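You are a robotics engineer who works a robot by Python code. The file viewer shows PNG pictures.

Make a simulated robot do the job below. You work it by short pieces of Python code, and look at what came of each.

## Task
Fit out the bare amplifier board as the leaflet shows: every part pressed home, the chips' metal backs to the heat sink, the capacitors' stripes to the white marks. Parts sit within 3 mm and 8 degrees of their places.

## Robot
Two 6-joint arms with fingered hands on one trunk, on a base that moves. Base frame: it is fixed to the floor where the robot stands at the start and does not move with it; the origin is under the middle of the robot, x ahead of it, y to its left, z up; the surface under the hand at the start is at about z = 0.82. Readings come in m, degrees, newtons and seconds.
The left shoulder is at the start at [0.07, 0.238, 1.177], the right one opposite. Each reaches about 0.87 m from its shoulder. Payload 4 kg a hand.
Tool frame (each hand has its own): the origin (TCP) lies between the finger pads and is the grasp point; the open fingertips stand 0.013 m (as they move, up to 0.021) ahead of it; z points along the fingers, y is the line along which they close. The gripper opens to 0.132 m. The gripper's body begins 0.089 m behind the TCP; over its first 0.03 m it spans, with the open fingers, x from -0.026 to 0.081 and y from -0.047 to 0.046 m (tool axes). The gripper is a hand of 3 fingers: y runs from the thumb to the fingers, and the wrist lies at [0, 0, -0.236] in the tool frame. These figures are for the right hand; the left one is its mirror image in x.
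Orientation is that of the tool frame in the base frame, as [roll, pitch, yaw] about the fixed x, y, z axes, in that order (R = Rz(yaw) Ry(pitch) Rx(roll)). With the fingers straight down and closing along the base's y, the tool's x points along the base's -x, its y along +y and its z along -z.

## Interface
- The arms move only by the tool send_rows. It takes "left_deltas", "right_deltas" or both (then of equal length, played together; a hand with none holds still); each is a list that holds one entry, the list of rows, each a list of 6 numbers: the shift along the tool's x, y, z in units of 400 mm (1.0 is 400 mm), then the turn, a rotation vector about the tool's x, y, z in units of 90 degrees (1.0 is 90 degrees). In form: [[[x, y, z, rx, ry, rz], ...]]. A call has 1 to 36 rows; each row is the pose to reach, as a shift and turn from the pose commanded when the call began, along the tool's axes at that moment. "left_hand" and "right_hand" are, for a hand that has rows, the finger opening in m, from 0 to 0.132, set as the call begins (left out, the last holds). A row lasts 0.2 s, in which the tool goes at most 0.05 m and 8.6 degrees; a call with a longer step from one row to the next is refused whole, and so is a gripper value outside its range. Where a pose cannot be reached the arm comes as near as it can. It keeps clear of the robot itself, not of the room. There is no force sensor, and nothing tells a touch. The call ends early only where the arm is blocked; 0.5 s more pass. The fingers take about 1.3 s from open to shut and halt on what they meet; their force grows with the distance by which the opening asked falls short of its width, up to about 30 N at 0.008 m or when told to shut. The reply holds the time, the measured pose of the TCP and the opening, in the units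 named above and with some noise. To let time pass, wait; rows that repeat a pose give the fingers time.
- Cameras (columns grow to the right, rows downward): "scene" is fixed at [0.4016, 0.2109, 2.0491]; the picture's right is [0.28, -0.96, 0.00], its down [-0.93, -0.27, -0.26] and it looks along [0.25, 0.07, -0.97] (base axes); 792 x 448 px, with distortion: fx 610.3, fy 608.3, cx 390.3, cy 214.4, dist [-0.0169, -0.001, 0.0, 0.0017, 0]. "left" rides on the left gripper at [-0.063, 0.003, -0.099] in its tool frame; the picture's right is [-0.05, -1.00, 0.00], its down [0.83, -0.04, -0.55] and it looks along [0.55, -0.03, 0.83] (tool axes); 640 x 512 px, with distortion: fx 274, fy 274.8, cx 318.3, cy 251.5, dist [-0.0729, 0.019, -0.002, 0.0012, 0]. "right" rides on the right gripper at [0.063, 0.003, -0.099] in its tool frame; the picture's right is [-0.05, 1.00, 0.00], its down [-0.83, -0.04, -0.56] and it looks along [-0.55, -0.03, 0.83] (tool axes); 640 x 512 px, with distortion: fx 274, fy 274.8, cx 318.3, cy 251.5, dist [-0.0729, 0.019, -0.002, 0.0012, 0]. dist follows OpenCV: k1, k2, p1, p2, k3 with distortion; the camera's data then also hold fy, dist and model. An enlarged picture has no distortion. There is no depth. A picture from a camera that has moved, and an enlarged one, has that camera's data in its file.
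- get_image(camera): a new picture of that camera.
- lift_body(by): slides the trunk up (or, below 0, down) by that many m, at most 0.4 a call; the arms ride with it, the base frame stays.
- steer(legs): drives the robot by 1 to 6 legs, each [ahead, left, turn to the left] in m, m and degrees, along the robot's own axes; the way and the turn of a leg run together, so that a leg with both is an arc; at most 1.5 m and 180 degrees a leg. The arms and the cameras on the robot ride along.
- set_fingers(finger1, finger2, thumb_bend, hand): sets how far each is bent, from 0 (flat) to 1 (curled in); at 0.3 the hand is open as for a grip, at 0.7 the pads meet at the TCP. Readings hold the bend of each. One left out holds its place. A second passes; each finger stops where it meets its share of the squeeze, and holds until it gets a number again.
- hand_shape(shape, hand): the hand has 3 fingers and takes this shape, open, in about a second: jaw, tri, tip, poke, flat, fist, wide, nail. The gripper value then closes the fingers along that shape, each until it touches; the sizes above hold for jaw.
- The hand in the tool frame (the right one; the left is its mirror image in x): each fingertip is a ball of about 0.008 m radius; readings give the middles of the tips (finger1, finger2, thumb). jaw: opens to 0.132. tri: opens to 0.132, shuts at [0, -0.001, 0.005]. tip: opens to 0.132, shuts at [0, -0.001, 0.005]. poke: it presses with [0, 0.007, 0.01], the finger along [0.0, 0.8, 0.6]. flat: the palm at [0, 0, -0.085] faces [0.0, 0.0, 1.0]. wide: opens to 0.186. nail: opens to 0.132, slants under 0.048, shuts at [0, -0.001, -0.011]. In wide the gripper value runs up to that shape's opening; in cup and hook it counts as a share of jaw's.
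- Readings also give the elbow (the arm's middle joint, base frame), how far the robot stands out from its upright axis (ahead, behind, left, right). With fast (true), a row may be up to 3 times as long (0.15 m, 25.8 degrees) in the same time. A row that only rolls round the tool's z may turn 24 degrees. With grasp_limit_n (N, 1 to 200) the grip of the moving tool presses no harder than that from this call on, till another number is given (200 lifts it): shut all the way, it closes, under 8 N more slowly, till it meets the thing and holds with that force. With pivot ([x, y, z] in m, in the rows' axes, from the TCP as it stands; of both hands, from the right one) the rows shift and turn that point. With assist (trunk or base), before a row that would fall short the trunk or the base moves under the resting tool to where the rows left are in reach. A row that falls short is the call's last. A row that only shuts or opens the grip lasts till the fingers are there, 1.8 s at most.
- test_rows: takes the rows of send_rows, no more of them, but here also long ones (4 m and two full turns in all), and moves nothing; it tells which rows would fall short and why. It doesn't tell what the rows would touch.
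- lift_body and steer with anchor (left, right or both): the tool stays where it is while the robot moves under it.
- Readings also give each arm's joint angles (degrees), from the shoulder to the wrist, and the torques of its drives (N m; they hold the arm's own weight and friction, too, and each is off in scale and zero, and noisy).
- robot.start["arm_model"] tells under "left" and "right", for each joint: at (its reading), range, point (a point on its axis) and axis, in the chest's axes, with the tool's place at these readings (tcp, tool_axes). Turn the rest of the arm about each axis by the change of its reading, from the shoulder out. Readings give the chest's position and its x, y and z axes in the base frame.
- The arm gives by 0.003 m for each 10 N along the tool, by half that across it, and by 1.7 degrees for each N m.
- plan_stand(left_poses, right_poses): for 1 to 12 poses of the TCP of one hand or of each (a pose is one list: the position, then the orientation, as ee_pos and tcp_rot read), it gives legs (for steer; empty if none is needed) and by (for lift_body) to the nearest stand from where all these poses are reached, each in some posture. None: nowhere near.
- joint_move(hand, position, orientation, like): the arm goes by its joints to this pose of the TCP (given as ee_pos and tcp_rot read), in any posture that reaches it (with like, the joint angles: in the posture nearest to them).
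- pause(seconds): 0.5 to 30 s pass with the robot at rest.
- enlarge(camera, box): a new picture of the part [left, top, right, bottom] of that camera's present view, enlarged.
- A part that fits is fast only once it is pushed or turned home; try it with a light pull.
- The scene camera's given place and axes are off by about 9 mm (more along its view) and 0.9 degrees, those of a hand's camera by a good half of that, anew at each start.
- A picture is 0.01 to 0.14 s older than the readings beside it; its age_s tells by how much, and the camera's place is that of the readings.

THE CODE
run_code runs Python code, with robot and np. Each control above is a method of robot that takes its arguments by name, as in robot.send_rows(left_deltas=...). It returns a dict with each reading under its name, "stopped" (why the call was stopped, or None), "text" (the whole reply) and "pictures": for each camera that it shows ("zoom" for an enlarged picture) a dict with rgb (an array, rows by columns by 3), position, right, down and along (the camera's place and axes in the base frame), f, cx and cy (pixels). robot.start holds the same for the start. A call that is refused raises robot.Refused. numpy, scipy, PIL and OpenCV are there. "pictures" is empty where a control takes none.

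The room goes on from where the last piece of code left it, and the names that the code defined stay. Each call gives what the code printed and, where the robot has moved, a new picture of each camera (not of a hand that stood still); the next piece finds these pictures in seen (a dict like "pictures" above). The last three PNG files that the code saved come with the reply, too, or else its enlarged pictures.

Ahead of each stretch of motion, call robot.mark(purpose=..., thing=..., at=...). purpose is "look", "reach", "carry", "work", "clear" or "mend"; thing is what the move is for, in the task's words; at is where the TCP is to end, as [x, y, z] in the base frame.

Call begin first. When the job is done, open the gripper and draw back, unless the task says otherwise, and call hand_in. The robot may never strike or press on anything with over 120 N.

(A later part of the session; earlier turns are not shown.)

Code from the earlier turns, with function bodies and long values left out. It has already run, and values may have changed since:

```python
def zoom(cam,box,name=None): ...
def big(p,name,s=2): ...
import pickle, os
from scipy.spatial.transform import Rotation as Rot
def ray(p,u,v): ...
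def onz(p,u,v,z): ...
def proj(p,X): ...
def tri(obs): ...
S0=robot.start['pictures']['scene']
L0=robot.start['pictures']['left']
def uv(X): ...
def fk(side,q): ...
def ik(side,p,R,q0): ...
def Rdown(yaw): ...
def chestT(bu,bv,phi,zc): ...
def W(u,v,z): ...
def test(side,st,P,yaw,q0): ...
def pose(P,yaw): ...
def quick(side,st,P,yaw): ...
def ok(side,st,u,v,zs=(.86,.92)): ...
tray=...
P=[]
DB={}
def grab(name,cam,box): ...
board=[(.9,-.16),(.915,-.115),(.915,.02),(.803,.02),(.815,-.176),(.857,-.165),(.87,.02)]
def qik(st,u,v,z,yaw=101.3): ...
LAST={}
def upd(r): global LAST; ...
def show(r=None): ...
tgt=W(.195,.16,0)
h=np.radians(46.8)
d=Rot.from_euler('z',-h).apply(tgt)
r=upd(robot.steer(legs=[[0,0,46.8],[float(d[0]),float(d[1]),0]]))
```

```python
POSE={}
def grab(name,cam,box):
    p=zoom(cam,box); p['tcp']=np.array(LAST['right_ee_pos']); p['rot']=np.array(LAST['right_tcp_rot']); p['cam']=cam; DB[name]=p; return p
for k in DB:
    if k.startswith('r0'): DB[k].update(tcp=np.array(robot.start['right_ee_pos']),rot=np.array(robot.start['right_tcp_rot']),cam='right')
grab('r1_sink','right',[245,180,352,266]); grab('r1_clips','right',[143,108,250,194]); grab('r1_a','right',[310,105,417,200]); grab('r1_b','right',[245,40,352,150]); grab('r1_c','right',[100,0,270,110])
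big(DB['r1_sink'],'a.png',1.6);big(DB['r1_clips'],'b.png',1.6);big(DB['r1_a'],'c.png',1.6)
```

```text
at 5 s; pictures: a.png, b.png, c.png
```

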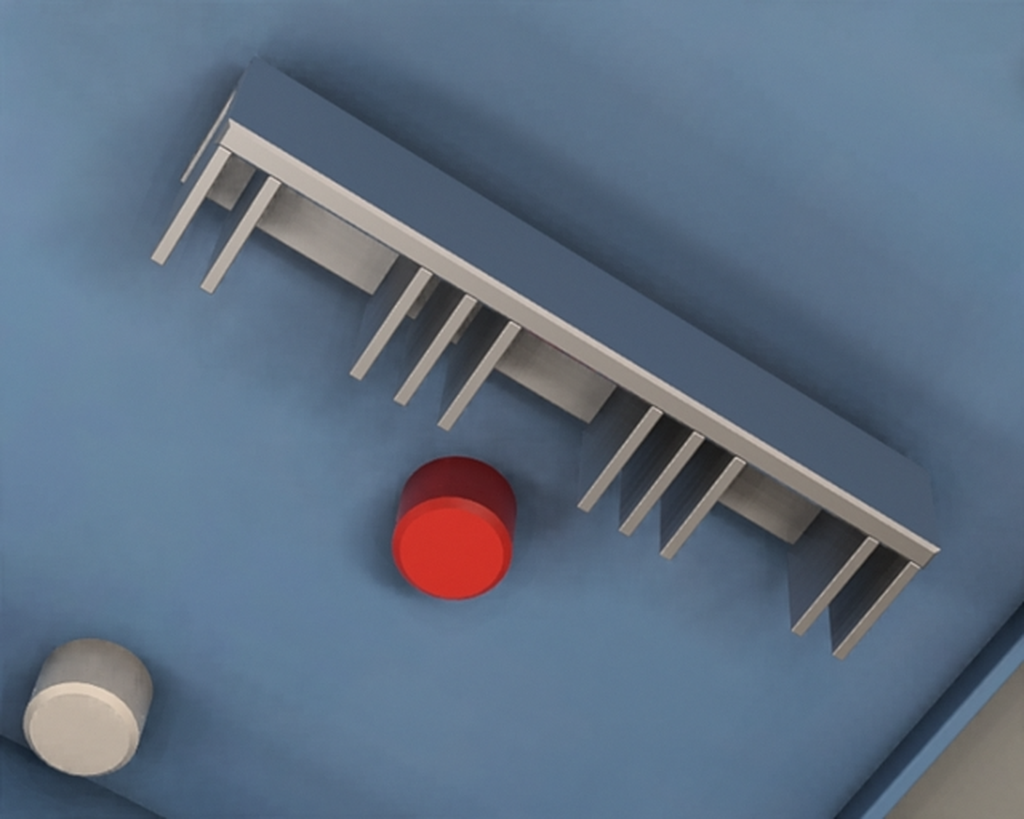

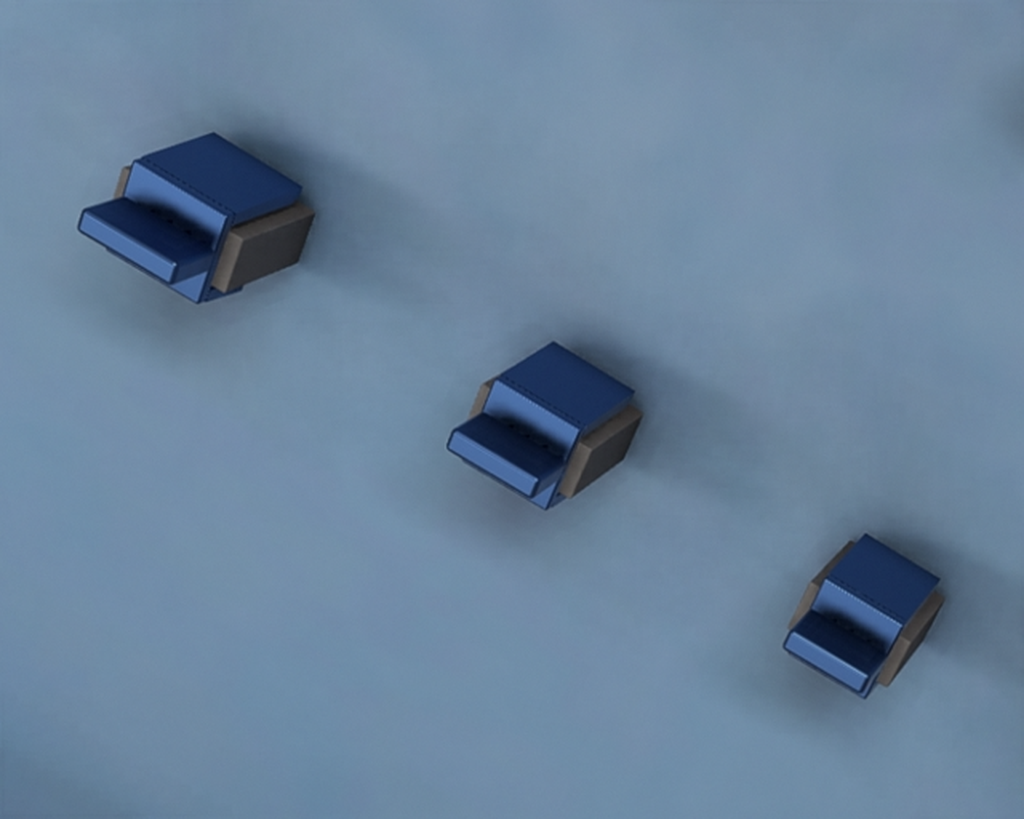

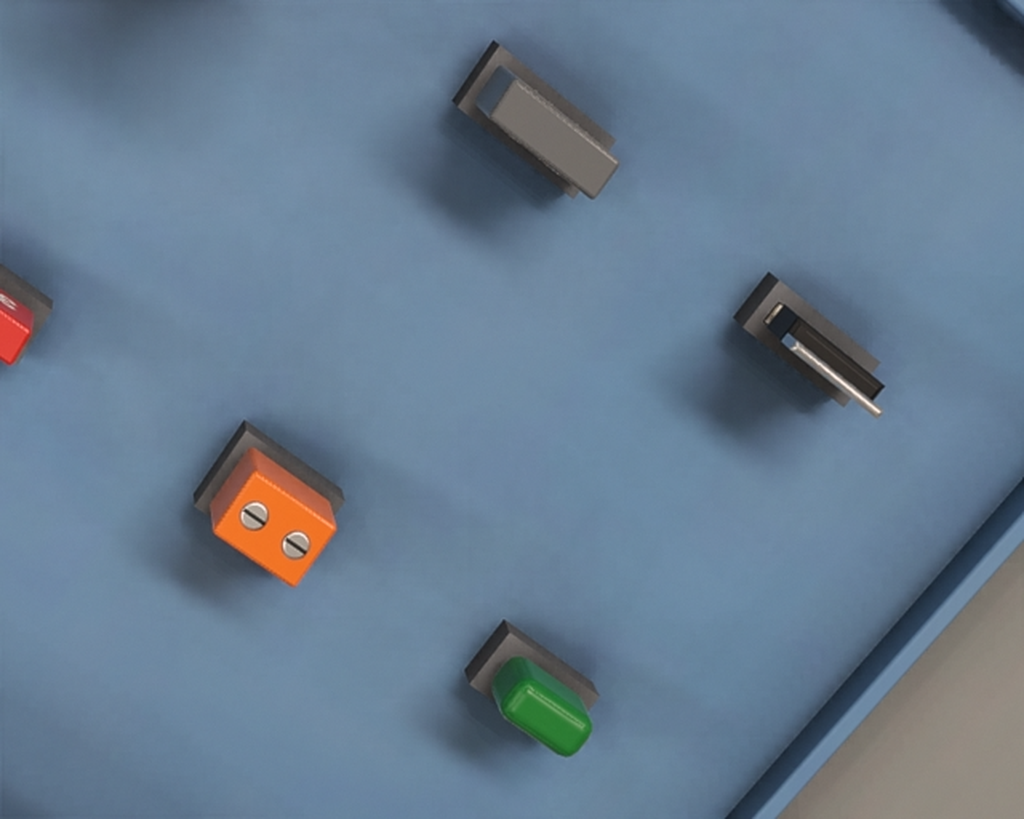

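```python
from scipy.spatial.transform import Slerp
def Rof(e): return Rot.from_euler('xyz',e,degrees=True).as_matrix()
CMD={}
def sync():
    CMD['p']=np.array(LAST['right_ee_pos'],float); CMD['R']=Rof(LAST['right_tcp_rot'])
def rows_of(poses):
    p0,R0_=CMD['p'],CMD['R']
    return [list(map(float,np.r_[R0_.T@(p-p0)/.4,Rot.from_matrix(R0_.T@R).as_rotvec()/(np.pi/2)])) for p,R in poses]
def send(poses,grip=None,**kw):
    a=dict(right_deltas=[rows_of(poses)],**kw)
    if grip is not None: a['right_hand']=float(grip)
    r=upd(robot.send_rows(**a))
    CMD['p'],CMD['R']=np.array(poses[-1][0]),np.array(poses[-1][1])
    e=np.array(r['right_ee_pos'])-CMD['p']; er=np.degrees(Rot.from_matrix(Rof(r['right_tcp_rot'])@CMD['R'].T).as_rotvec())
    show(r); print('   err uvz mm',(uv(e)*1000).round(1),'rot',uv(er).round(2))
    if 'short' in r['text'] or r['stopped']: print(r['text'])
    return r
def chest():
    return np.array(LAST['chest position']),Rot.from_matrix(np.array(LAST['chest axes']).T).as_matrix()
def ikw(p,R,q0=None):
    c,Rc=chest(); return ik('right',Rc.T@(p-c),Rc.T@R,LAST['right_joint angles'] if q0 is None else q0)
def fkw(q):
    c,Rc=chest(); P,R,pts=fk('right',q); return c+Rc@P,Rc@R,[c+Rc@x for x in pts]
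def check(poses):
    q=LAST['right_joint angles']; worst=0; lo=9; qs=[]
    for p,R in poses:
        q,e=ikw(p,R,q); worst=max(worst,e); lo=min(lo,fkw(q)[2][3][2]); qs.append(q)
    qs=np.array(qs); print('   ik worst',round(worst,1),'elbow z',round(lo,3),'qmin',qs.min(0).round(0),'qmax',qs.max(0).round(0)); return worst
def timed(dense,vmax=.04,amax=7.,acc=.015,vend=None):
    # resample a dense list of poses into rows with eased start and end
    P=np.array([d[0] for d in dense]); Rs=Rot.from_matrix(np.array([d[1] for d in dense]))
    ds=np.maximum(np.linalg.norm(np.diff(P,axis=0),axis=1),np.degrees((Rs[1:]*Rs[:-1].inv()).magnitude())*vmax/amax)+1e-9
    s=np.r_[0,np.cumsum(ds)]; L=s[-1]
    for n in range(1,200):
        k=np.arange(n); v=np.minimum(np.minimum((k+.7)*acc,(n-k-.5)*acc),vmax)
        if v.sum()>=L: break
    t=np.minimum(np.cumsum(v)*L/v.sum(),L); sl=Slerp(s,Rs)
    return [(np.array([np.interp(x,s,P[:,i]) for i in range(3)]),sl(x).as_matrix()) for x in t]
robot.mark(purpose='reach',thing='chip',at=list(W(.648,.272,.93)))
upd(robot.lift_body(by=0.215)); show(); sync()
Pt=W(.648,.272,.93); Rt=Rdown(98.7)
q0=np.array(LAST['right_joint angles']); q1,e=ikw(Pt,Rt,[5,-10,0,100,-10,-100,35]); print(q1,e)
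p0,_,_=fkw(q0); dense=[]
for t in np.linspace(0,1,60):
    p,R,_=fkw(q0+(q1-q0)*t); dense.append((p+(CMD['p']-p0)*(1-t),R))
dense[0]=(CMD['p'],CMD['R']); dense[-1]=(Pt,Rt)
poses=timed(dense,vmax=.046,amax=8); print(len(poses)); 
for p,R in poses[::3]: print(uv(p),Rot.from_matrix(R).as_euler('xyz',degrees=True))
check(poses)
print(robot.test_rows(right_deltas=[rows_of(poses)])['text'])
```

```text
t 7.7 tcp uvz [0.7011 0.5307 1.3726] rot [-179.8, -0.2, -133.0] w 0.132 | base uv [0.1998 0.1626] phi 35.8 chest z 1.3922 | q [108.8, -22.0, 0.0, 5.3, 7.5, -112.7, -66.2]
[   4.2928  -13.8519    0.      106.4337  -14.7347 -110.2018   34.2779] 4.626883409866687e-13
20
[0.7044 0.5331 1.3647] [ 179.6942   -0.0833 -134.6408]
[0.7306 0.5438 1.2839] [ 176.7844   -1.1978 -152.7108]
[0.7453 0.5292 1.1857] [ 175.4663   -3.8602 -175.0881]
[0.7421 0.4887 1.0947] [176.6569  -5.9154 162.3044]
[0.722  0.4266 1.017 ] [179.0452  -5.8191 139.5547]
[0.6867 0.347  0.9588] [-179.3785   -3.2536  116.9998]
[0.6508 0.2771 0.9313] [-179.8918   -0.2233   99.9046]
   ik worst 138.1 elbow z 1.263 qmin [  61.  -22.    0.    2.   -5. -114.  -64.] qmax [105.  -9.   0.  11.   7. -89.  48.]
right hand would fall short: row 12, 13, 14, 15, 16, 17, 18, 19, 20 (row 12: the arm would meet the robot's body; short by 0.007 m and 2.0 degrees; no clear posture reaches the last pose from here; it does with the base 0.071 m ahead and 0.071 to the left; it does with the tool turned by [9.0, 12.0, 0.0] degrees about the base axes; with assist the robot looks for a place from which the rows are in reach)
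right fingertips at the last pose, as now bent (base frame): [[0.652, 0.413, 0.925], [0.656, 0.39, 0.925], [0.507, 0.379, 0.926]]
at 8 s; pictures: scene, right, left
```

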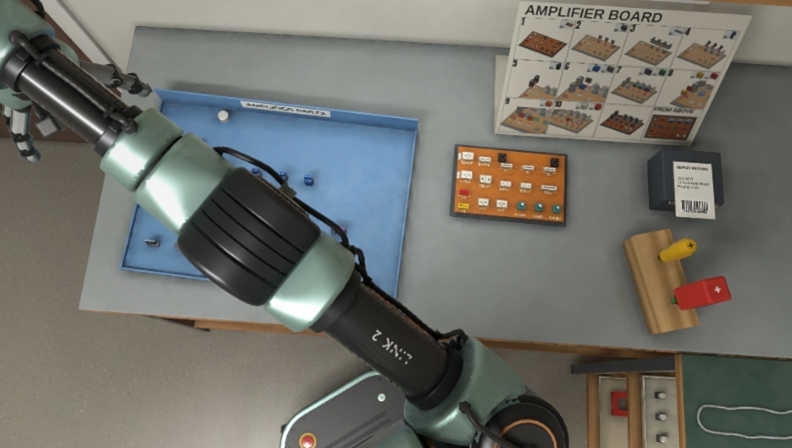

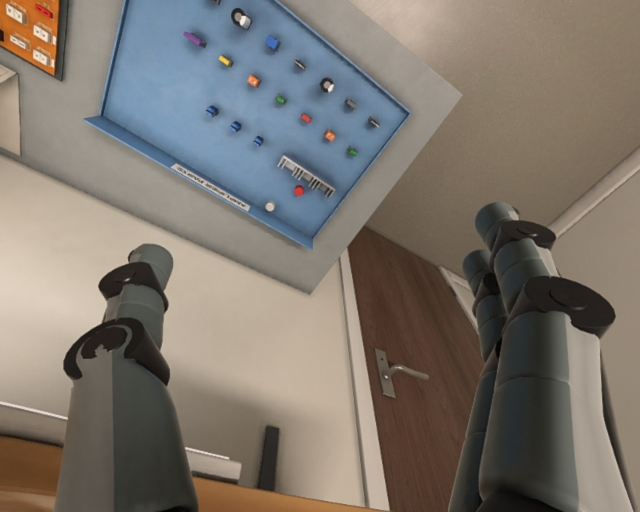

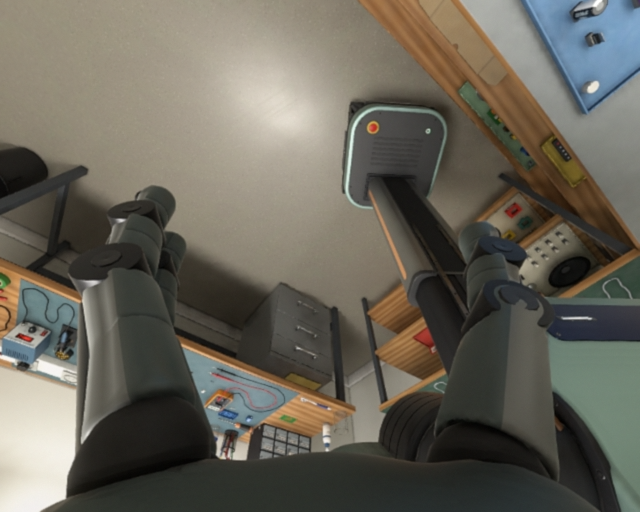

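```python
Rr=seen['right']
grab('r2_tray','right',[170,0,400,184])
# wall shelf front edge: plane through the right camera's view of it, crossed with the scene camera's ray
o,d1=ray(Rr,5,437); _,d2=ray(Rr,390,508); n=np.cross(d1,d2)
for px in [(650,1),(790,7)]:
    os_,ds=ray(S0,*px); t=((o-os_)@n)/(ds@n); print('shelf',uv(os_+t*ds))
def probe(u,v,z,yaw=100):
    t=robot.test_rows(right_deltas=[rows_of([(W(u,v,z),Rdown(yaw))])])['text']
    return t
print(probe(.85,-.1,.93)); print(probe(.648,.2,.93)); print(probe(.648,.1,.93))
```

```text
shelf [ 0.8848 -0.1403  1.424 ]
shelf [ 0.8898 -0.3035  1.4259]
right hand would fall short: row 1 (row 1: joint 2, 3 at its end (1 is at the shoulder); short by 0.782 m and 126.0 degrees; another posture of the arm reaches the last pose; with assist the robot looks for a place from which the rows are in reach)
right fingertips at the last pose, as now bent (base frame): [[0.923, 0.09, 0.924], [0.927, 0.067, 0.924], [0.778, 0.052, 0.925]]
right hand would fall short: row 1 (row 1: joint 2, 3 at its end (1 is at the shoulder); short by 0.552 m and 127.0 degrees; another posture of the arm reaches the last pose; with assist the robot looks for a place from which the rows are in reach)
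right fingertips at the last pose, as now bent (base frame): [[0.666, 0.345, 0.925], [0.67, 0.321, 0.925], [0.521, 0.307, 0.926]]
right hand would fall short: row 1 (row 1: joint 2, 3 at its end (1 is at the shoulder); short by 0.617 m and 127.0 degrees; another posture of the arm reaches the last pose; with assist the robot looks for a place from which the rows are in reach)
right fingertips at the last pose, as now bent (base frame): [[0.686, 0.246, 0.924], [0.69, 0.223, 0.924], [0.541, 0.209, 0.925]]
at 8 s; pictures: scene, 057_zoom.png
```

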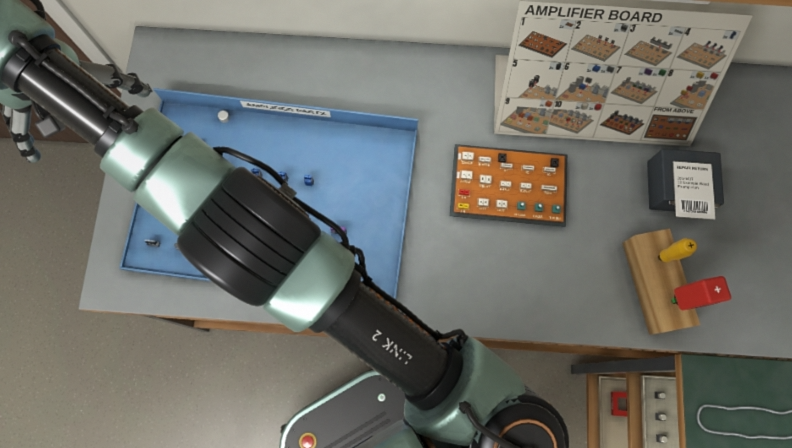

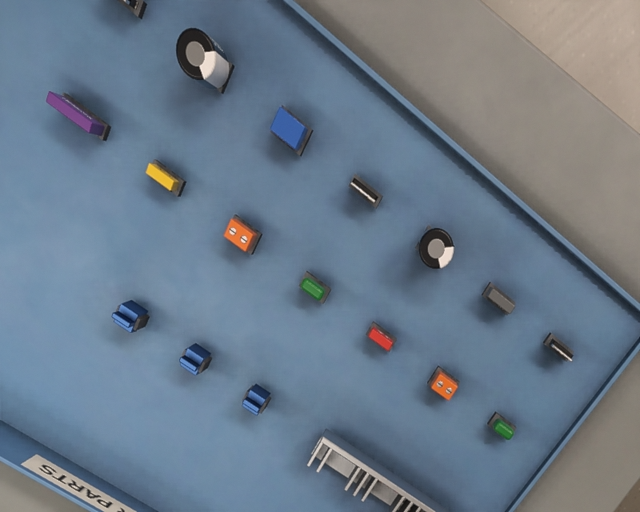

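```python
for z in (.85,.93):
    print('z',z)
    for u in (.61,.65,.73,.82):
        row=[]
        for v in (.1,.15,.2,.24,.28,.32,.36):
            t=probe(u,v,z); good='no clear posture' not in t and 'no posture' not in t and ('another posture' in t or 'short' not in t)
            k=quick('right',(.2,.1626,35.8,1.392),W(u,v,z),0)
            row.append('%s(%d,%d)'%('ok' if good else 'NO',k['q1'],k['q2']) if k else '--')
        print(u,*row)
print(t)
```

```text
z 0.85
0.61 ok(-16,12) ok(-10,2) ok(-5,-5) NO(-1,-11) NO(3,-16) NO(7,-19) NO(12,-22)
0.65 ok(-10,16) ok(-4,7) ok(0,0) ok(4,-6) NO(8,-10) NO(13,-14) NO(18,-17)
0.73 ok(1,21) ok(7,13) ok(12,6) ok(16,1) ok(20,-2) ok(25,-6) ok(31,-9)
0.82 ok(16,23) ok(21,16) ok(26,11) ok(31,6) ok(36,3) ok(42,0) ok(52,-3)
z 0.93
0.61 ok(-14,18) ok(-8,3) ok(-2,-7) NO(1,-14) NO(5,-20) NO(9,-24) NO(13,-26)
0.65 ok(-8,22) ok(-2,9) ok(3,-1) ok(7,-7) NO(11,-13) NO(15,-17) NO(19,-20)
0.73 ok(3,26) ok(8,16) ok(14,7) ok(18,1) ok(22,-3) ok(26,-7) ok(31,-11)
0.82 ok(17,27) ok(22,19) ok(27,12) ok(31,7) ok(36,3) ok(40,0) ok(46,-3)
right hand would fall short: row 1 (row 1: joint 2, 3 at its end (1 is at the shoulder); short by 0.482 m and 126.0 degrees; another posture of the arm reaches the last pose; with assist the robot looks for a place from which the rows are in reach)
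right fingertips at the last pose, as now bent (base frame): [[0.803, 0.535, 0.925], [0.807, 0.512, 0.925], [0.658, 0.497, 0.926]]
at 8 s; pictures: scene
```

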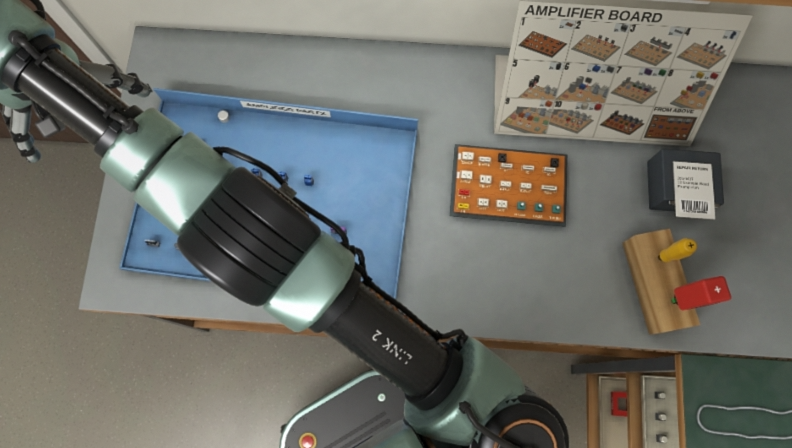

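```python
BU,PHI=.198,35.8
def base_uv():
    b=LAST['robot x, y, heading']; return uv(np.array([b[0],b[1],0]))[:2],b[2]
def slide(bv,bu=BU,**kw):
    b=LAST['robot x, y, heading']; d=Rot.from_euler('z',-b[2],degrees=True).apply(W(bu,bv,0)-np.array([b[0],b[1],0]))
    turn=PHI+11.3-b[2]
    if abs(turn)<.8: turn=0
    r=upd(robot.steer(legs=[[float(d[0]),float(d[1]),float(turn)]],**kw)); show(); sync(); return r
slide(.222)
q0=np.array(LAST['right_joint angles']); q1,e=ikw(Pt,Rt,[5,-10,0,100,-10,-100,35]); print(q1,e)
p0,_,_=fkw(q0); dense=[]
for t in np.linspace(0,1,60):
    q=q0+(q1-q0)*t; q[1]=q0[1]+(q1[1]-q0[1])*min(1,1-(1-t)**2)
    p,R,_=fkw(q); dense.append((p+(CMD['p']-p0)*(1-t),R))
dense[0]=(CMD['p'],CMD['R']); dense[-1]=(Pt,Rt)
poses=timed(dense,vmax=.046,amax=8); print(len(poses), max(uv(p)[0] for p,R in poses))
t=robot.test_rows(right_deltas=[rows_of(poses)])['text']; print(t)
if 'short' not in t: send(poses,grip=.034); print(LAST['right_fingertips'],LAST['right_bend'])
```

```text
t 9.4 tcp uvz [0.698  0.5982 1.3708] rot [-179.6, -0.3, -132.8] w 0.132 | base uv [0.1959 0.2224] phi 35.8 chest z 1.3923 | q [108.6, -22.1, 0.0, 5.7, 7.4, -112.9, -66.1]
[  -1.6886   -2.0539    0.      114.5552   -2.016  -112.6881   37.5674] 5.922179196175995e-12
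20 0.8066404236940982
every row is in reach
right fingertips at the last pose, as now bent (base frame): [[0.653, 0.409, 0.925], [0.656, 0.385, 0.925], [0.507, 0.374, 0.926]]
t 13.8 tcp uvz [0.6456 0.2645 0.9281] rot [179.8, -0.4, 98.4] w 0.0327 | base uv [0.1958 0.2219] phi 35.8 chest z 1.3925 | q [-2.8, -1.3, 0.0, 115.3, -1.1, -112.1, 38.2]
   err uvz mm [-2.4 -7.5 -1.9] rot [ 0.39 -0.22 -0.3 ]
[[0.0122, 0.0243, 0.0052], [-0.0122, 0.0252, 0.0051], [-0.0005, -0.0266, 0.004]] [0.6, 0.6, 0.6]
at 14 s; pictures: scene, right, left
```

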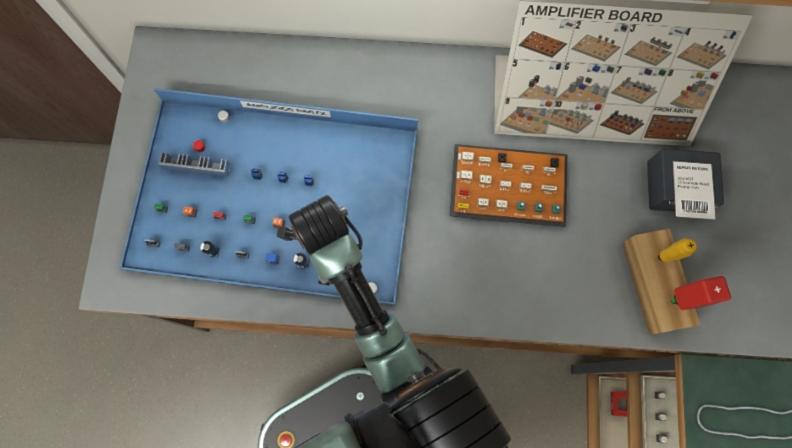

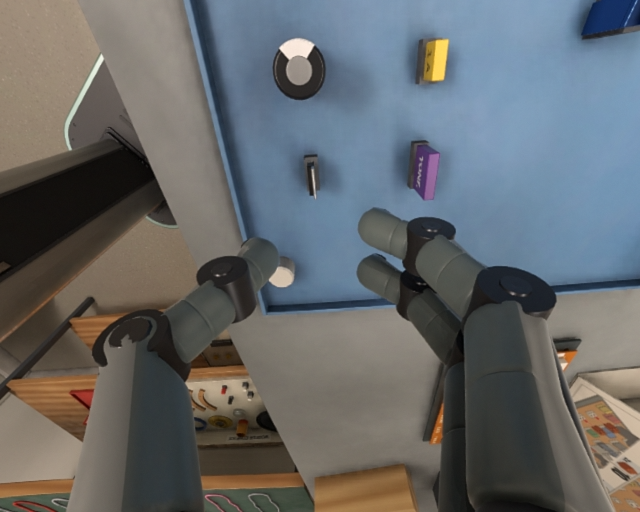

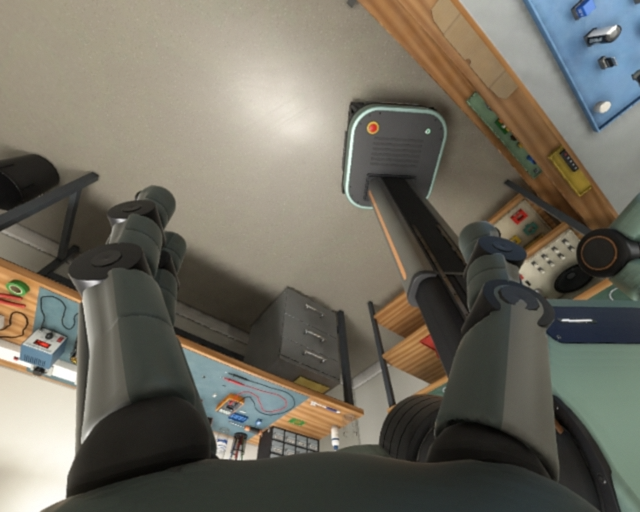

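```python
sync()
grab('r3_chip','right',[260,135,367,221]); grab('r3_tone','right',[370,125,477,211]); grab('r3_f1','right',[380,20,487,106]); grab('r3_cap','right',[245,25,352,111]); grab('r3_fing','right',[190,190,470,340]); grab('r3_f','right',[345,195,465,310]);grab('r3_t','right',[190,225,310,325])
big(DB['r3_chip'],'a.png',1.6);big(DB['r3_fing'],'b.png',1.6);big(DB['r3_tone'],'c.png',1.6)
def totool(p):
    R=Rof(p['rot']); q=dict(p)
    q['position']=R.T@(p['position']-p['tcp'])
    for k in ('right','down','along'): q[k]=R.T@p[k]
    return q
q=totool(DB['r3_chip']); print({k:q[k] for k in('position','right','down','along','f','cx','cy')})
q=totool(DB['r1_sink']); print({k:q[k] for k in('position','right','down','along')})
```

```text
{'position': array([ 0.0617,  0.0045, -0.1013]), 'right': array([-0.0513,  0.9987,  0.0022]), 'down': array([-0.8309, -0.0416, -0.5548]), 'along': array([-0.554 , -0.0304,  0.8321]), 'f': 1605.9, 'cx': 348.9, 'cy': 690.4}
{'position': array([ 0.063 ,  0.0031, -0.0999]), 'right': array([-0.0511,  0.9987, -0.0024]), 'down': array([-0.8304, -0.0439, -0.5553]), 'along': array([-0.5547, -0.0265,  0.8316])}
at 14 s; pictures: a.png, b.png, c.png
```

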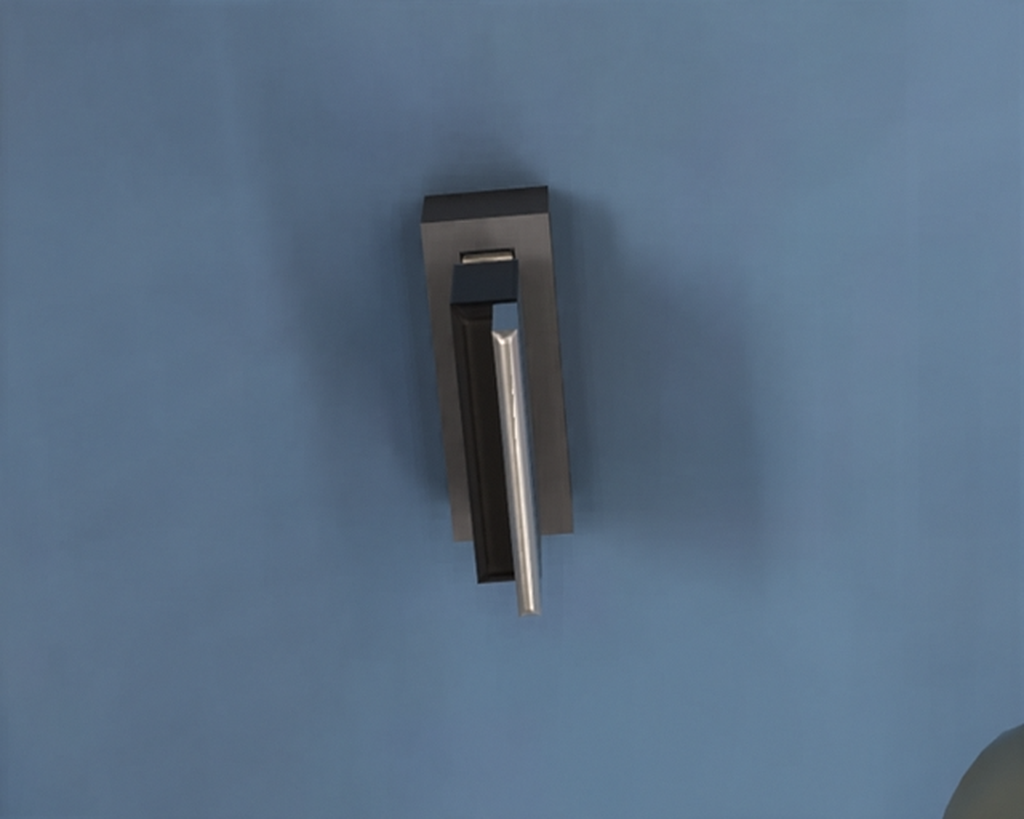

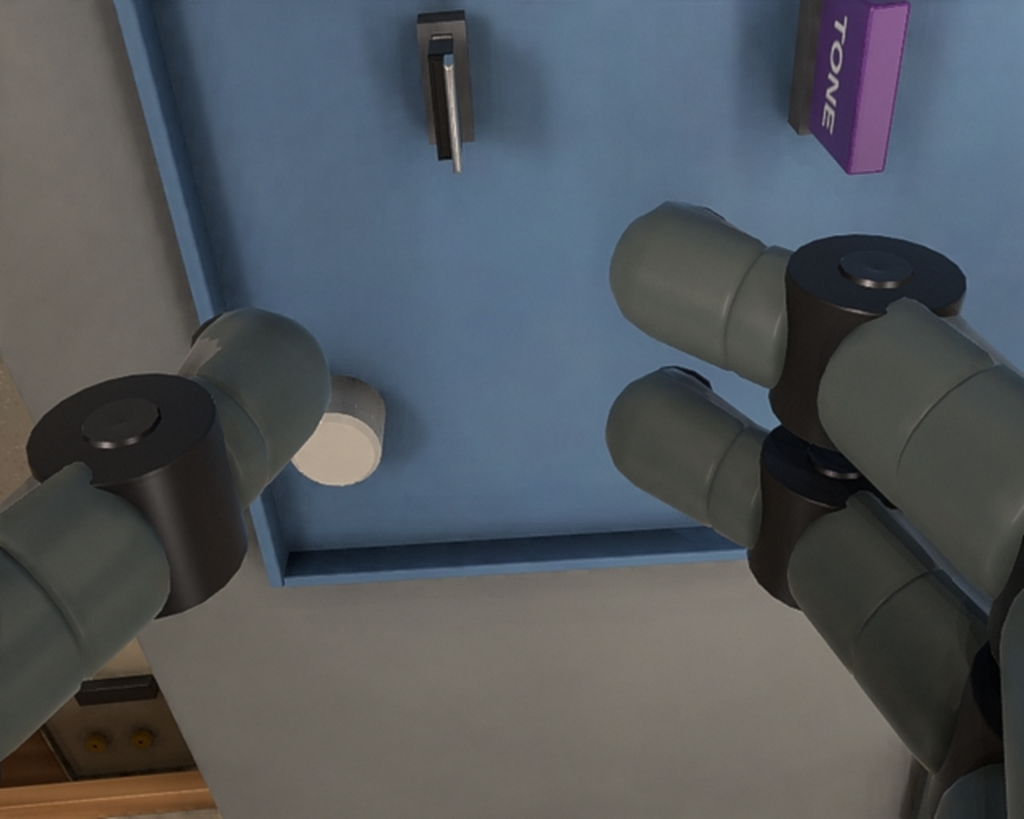

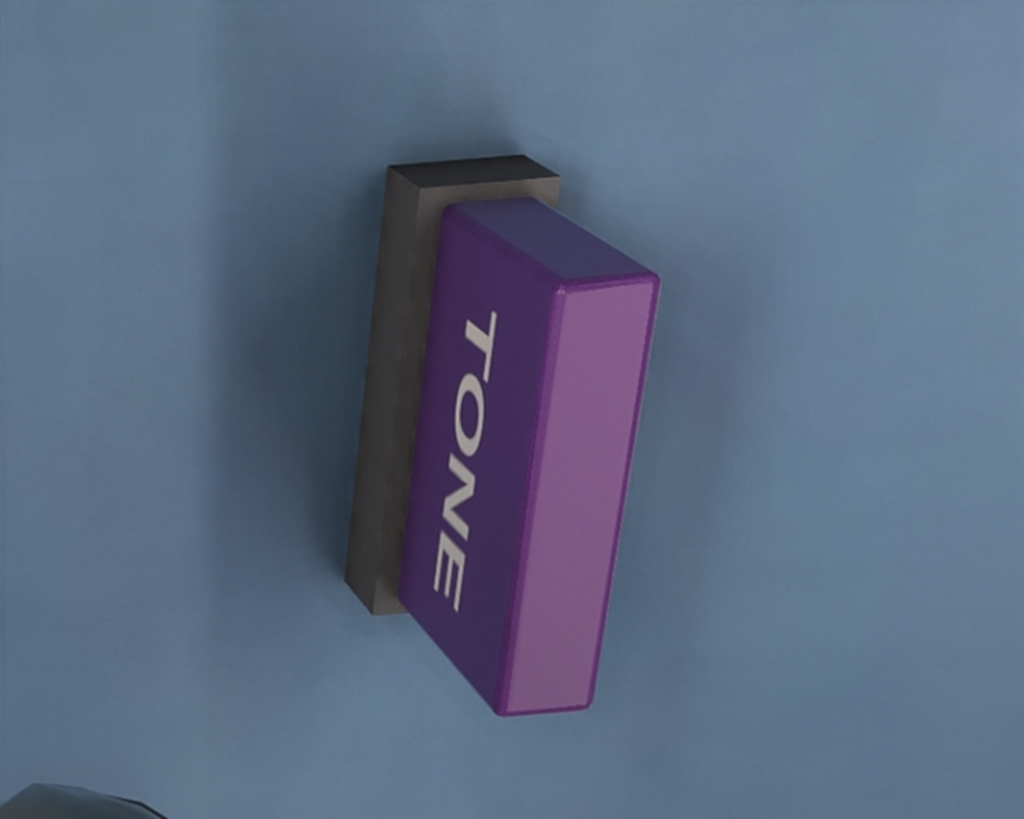

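```python
a=LAST['pictures']['right']; b=seen['right']; c=robot.get_image(camera='right')['pictures']['right']; d=DB['r3_chip']
for p in (a,b,c,d): print(p['position'],p['along'],p['right'],p['age_s'])
print(LAST['right_ee_pos'],LAST['right_tcp_rot'])
print(fkw(LAST['right_joint angles'])[0])
for k in ('r0_tray1','r1_sink','r2_tray','r3_chip'):
    q=totool(DB[k]); print(k,q['position'],q['along'],q['right'])
q=dict(L0,tcp=np.array(robot.start['left_ee_pos']),rot=robot.start['left_tcp_rot']); print(totool(q)['position'])
print(os.listdir('.')[:80])
```

```text
Traceback (most recent call last):
  File "code21", line 2, in <module>
    a=LAST['pictures']['right']; b=seen['right']; c=robot.get_image(camera='right')['pictures']['right']; d=DB['r3_chip']
      ~~~~~~~~~~~~~~~~^^^^^^^^^
KeyError: 'right'
at 14 s; pictures: none, as the robot has not moved
```

```python
print(LAST['pictures'].keys())
b=seen['right']; c=robot.get_image(camera='right')['pictures']['right']; d=DB['r3_chip']
for p in (b,c,d): print(p['position'],p['along'],p['right'],p['age_s'])
print(LAST['right_ee_pos'],LAST['right_tcp_rot'])
print(fkw(LAST['right_joint angles'])[0])
for k in ('r0_tray1','r1_sink','r2_tray','r3_chip'):
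    q=totool(DB[k]); print(k,q['position'],q['along'],q['right'])
q=dict(L0,tcp=np.array(robot.start['left_ee_pos']),rot=robot.start['left_tcp_rot']); print(totool(q)['position'])
print(LAST['text'])
```

```text
dict_keys([])
[0.5765 0.4468 1.0298] [ 0.0529 -0.5463 -0.836 ] [0.9955 0.0951 0.0009] 0.045
[0.5765 0.4468 1.0298] [ 0.0529 -0.5463 -0.836 ] [0.9955 0.0951 0.0009] 0.045
[0.5765 0.4468 1.0298] [ 0.0529 -0.5463 -0.836 ] [0.9955 0.0951 0.0009] 0.045
[0.5813, 0.3859, 0.9281] [179.8, -0.4, 98.4]
[0.5818 0.3828 0.9284]
r0_tray1 [ 0.063   0.0027 -0.1011] [-0.5554 -0.0269  0.8312] [-0.0495  0.9987 -0.0006]
r1_sink [ 0.063   0.0031 -0.0999] [-0.5547 -0.0265  0.8316] [-0.0511  0.9987 -0.0024]
r2_tray [ 0.0642  0.0021 -0.1001] [-0.5557 -0.0269  0.831 ] [-0.049   0.9988 -0.0005]
r3_chip [ 0.0617  0.0045 -0.1013] [-0.554  -0.0304  0.8321] [-0.0513  0.9987  0.0022]
[-0.063   0.0013 -0.0975]
clock: 13.8
left_ee_pos: [0.0743, 0.7011, 1.372]
left_tcp_rot: [179.9, -0.1, -133.1]
left_gripper_width: 0.1321
left_shape: jaw
left_bend: [0.3, 0.3, 0.3]
left_fingertips: [[-0.0116, 0.074, 0.0048], [0.0116, 0.0747, 0.0052], [-0.0001, -0.0748, 0.0037]]
left_joint angles: [33.0, 120.7, 0.0, 130.9, -46.6, 97.6, -55.4]
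left_joint torques: [2.63, 7.66, 0.3, -3.55, 0.01, 0.04, 0.0]
left_elbow: [-0.226, 0.6102, 1.5465]
right_ee_pos: [0.5813, 0.3859, 0.9281]
right_tcp_rot: [179.8, -0.4, 98.4]
right_gripper_width: 0.0327
right_shape: jaw
right_bend: [0.6, 0.6, 0.6]
right_fingertips: [[0.0122, 0.0243, 0.0052], [-0.0122, 0.0252, 0.0051], [-0.0005, -0.0266, 0.004]]
right_joint angles: [-2.8, -1.3, 0.0, 115.3, -1.1, -112.1, 38.2]
right_joint torques: [6.3, -1.22, -0.32, 5.27, -0.19, -0.14, 0.01]
right_elbow: [0.3723, 0.1602, 1.069]
right joints allow a turn about the tool's z of: [130.0, -210.0]
trunk travel left (down, up): [-0.838, 0.102]
robot x, y, heading: [0.1485, 0.256, 47.1]
stands out: [0.455, 0.261, 0.596, 0.293]
chest position: [0.1479, 0.2582, 1.3925]
chest axes: [[0.6807, 0.7326, -0.0012], [-0.7326, 0.6807, -0.0009], [0.0002, 0.0015, 1.0]]
at 14 s; pictures: none, as the robot has not moved
```

```python
big(DB['r3_f1'],'a.png',1.6);big(DB['r1_c'],'b.png',1.6);big(DB['s_tray1'],'c.png',1.6)
```

```text
at 14 s; pictures: a.png, b.png, c.png
```

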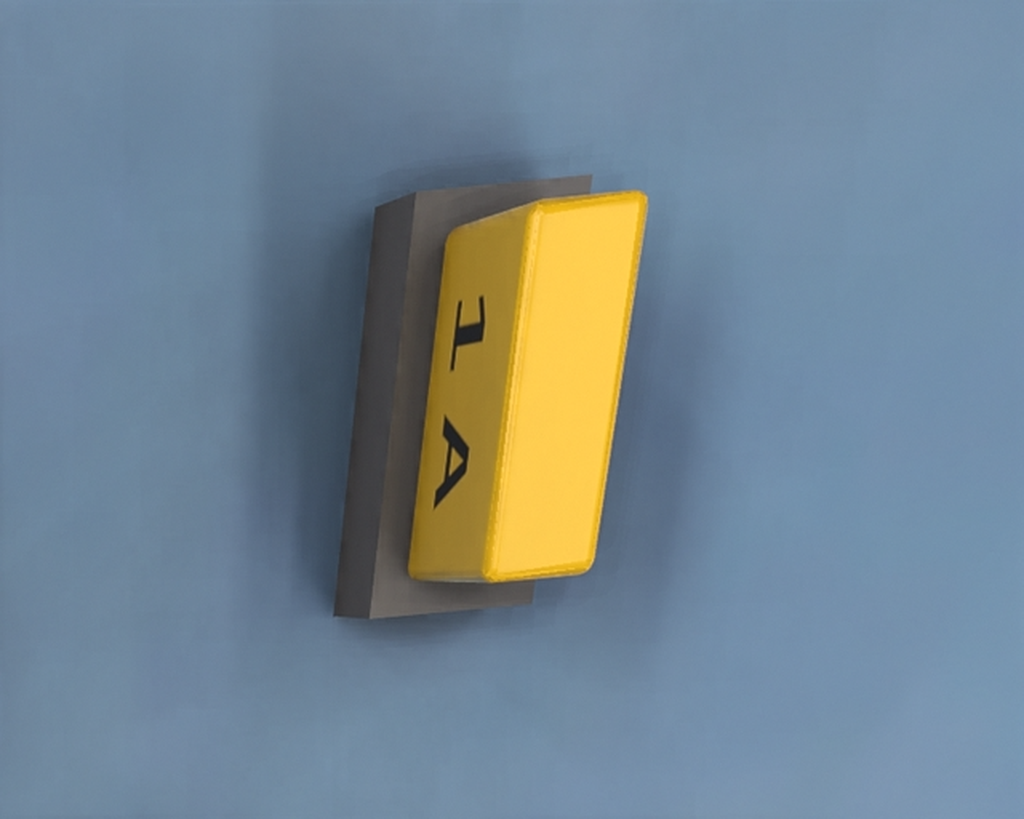

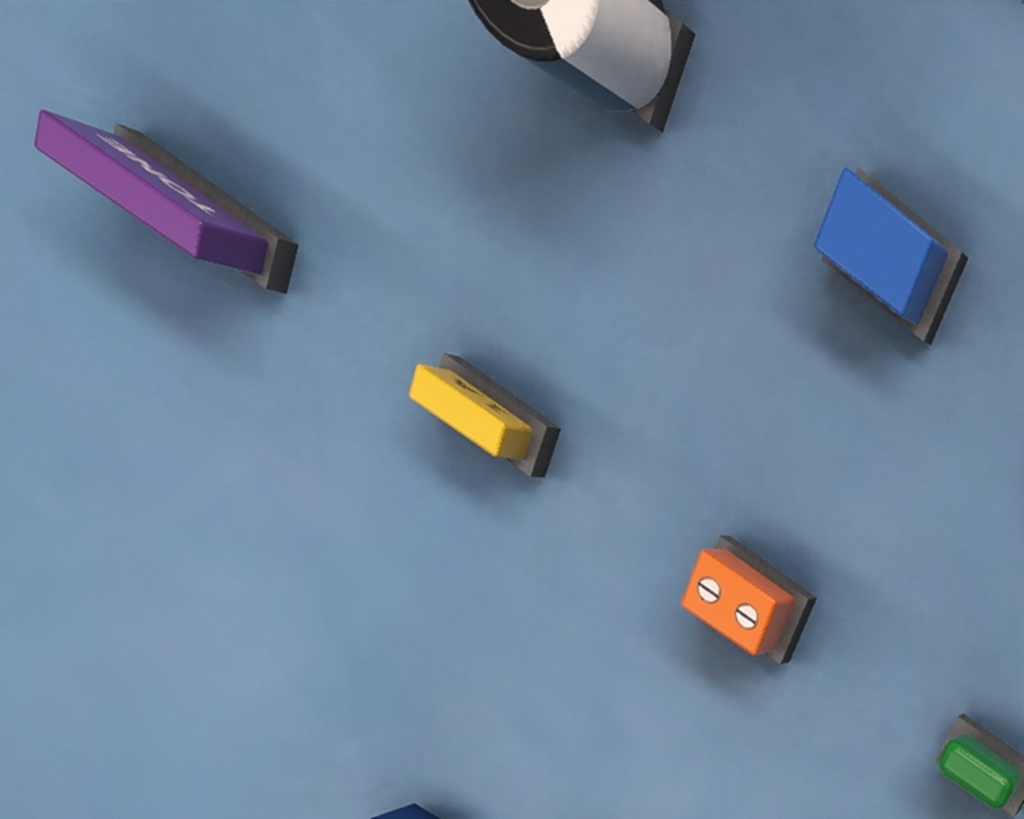

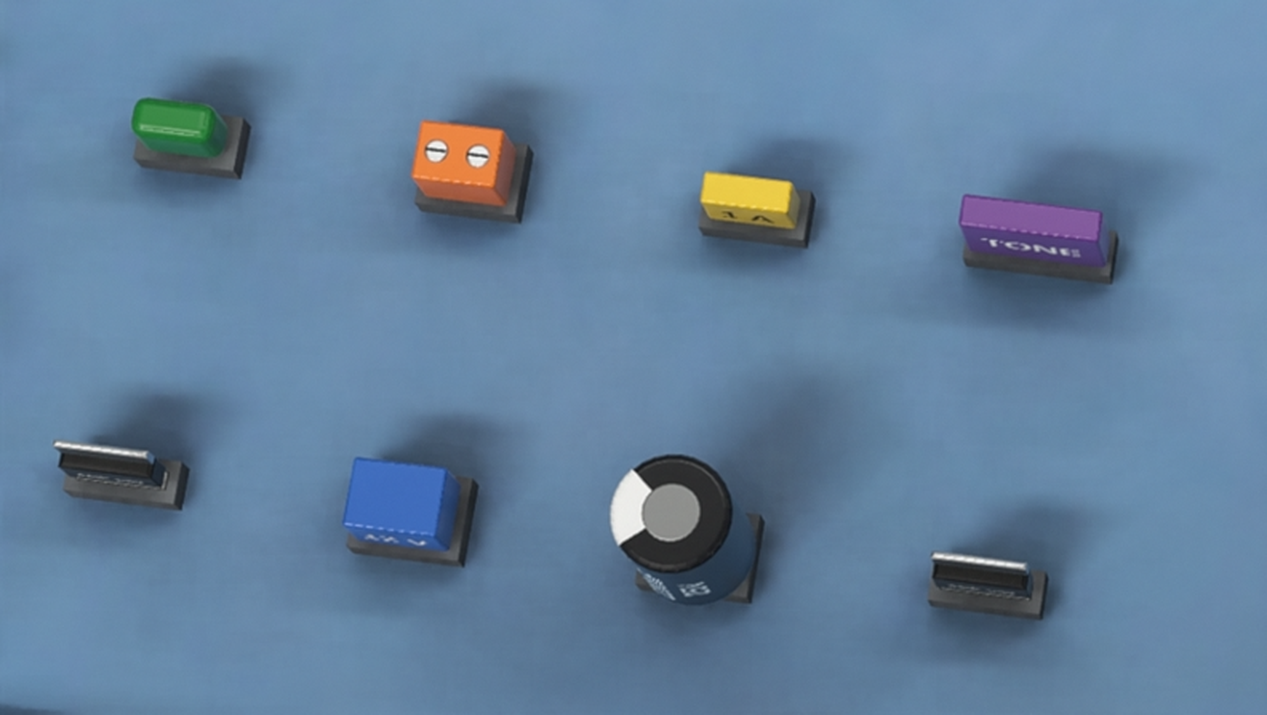

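```python
big(DB['s_tray0'],'a.png',1.6);big(DB['s_tray2'],'b.png',1.6);big(DB['r3_f'],'c.png',1.6)
```

```text
at 14 s; pictures: a.png, b.png, c.png
```

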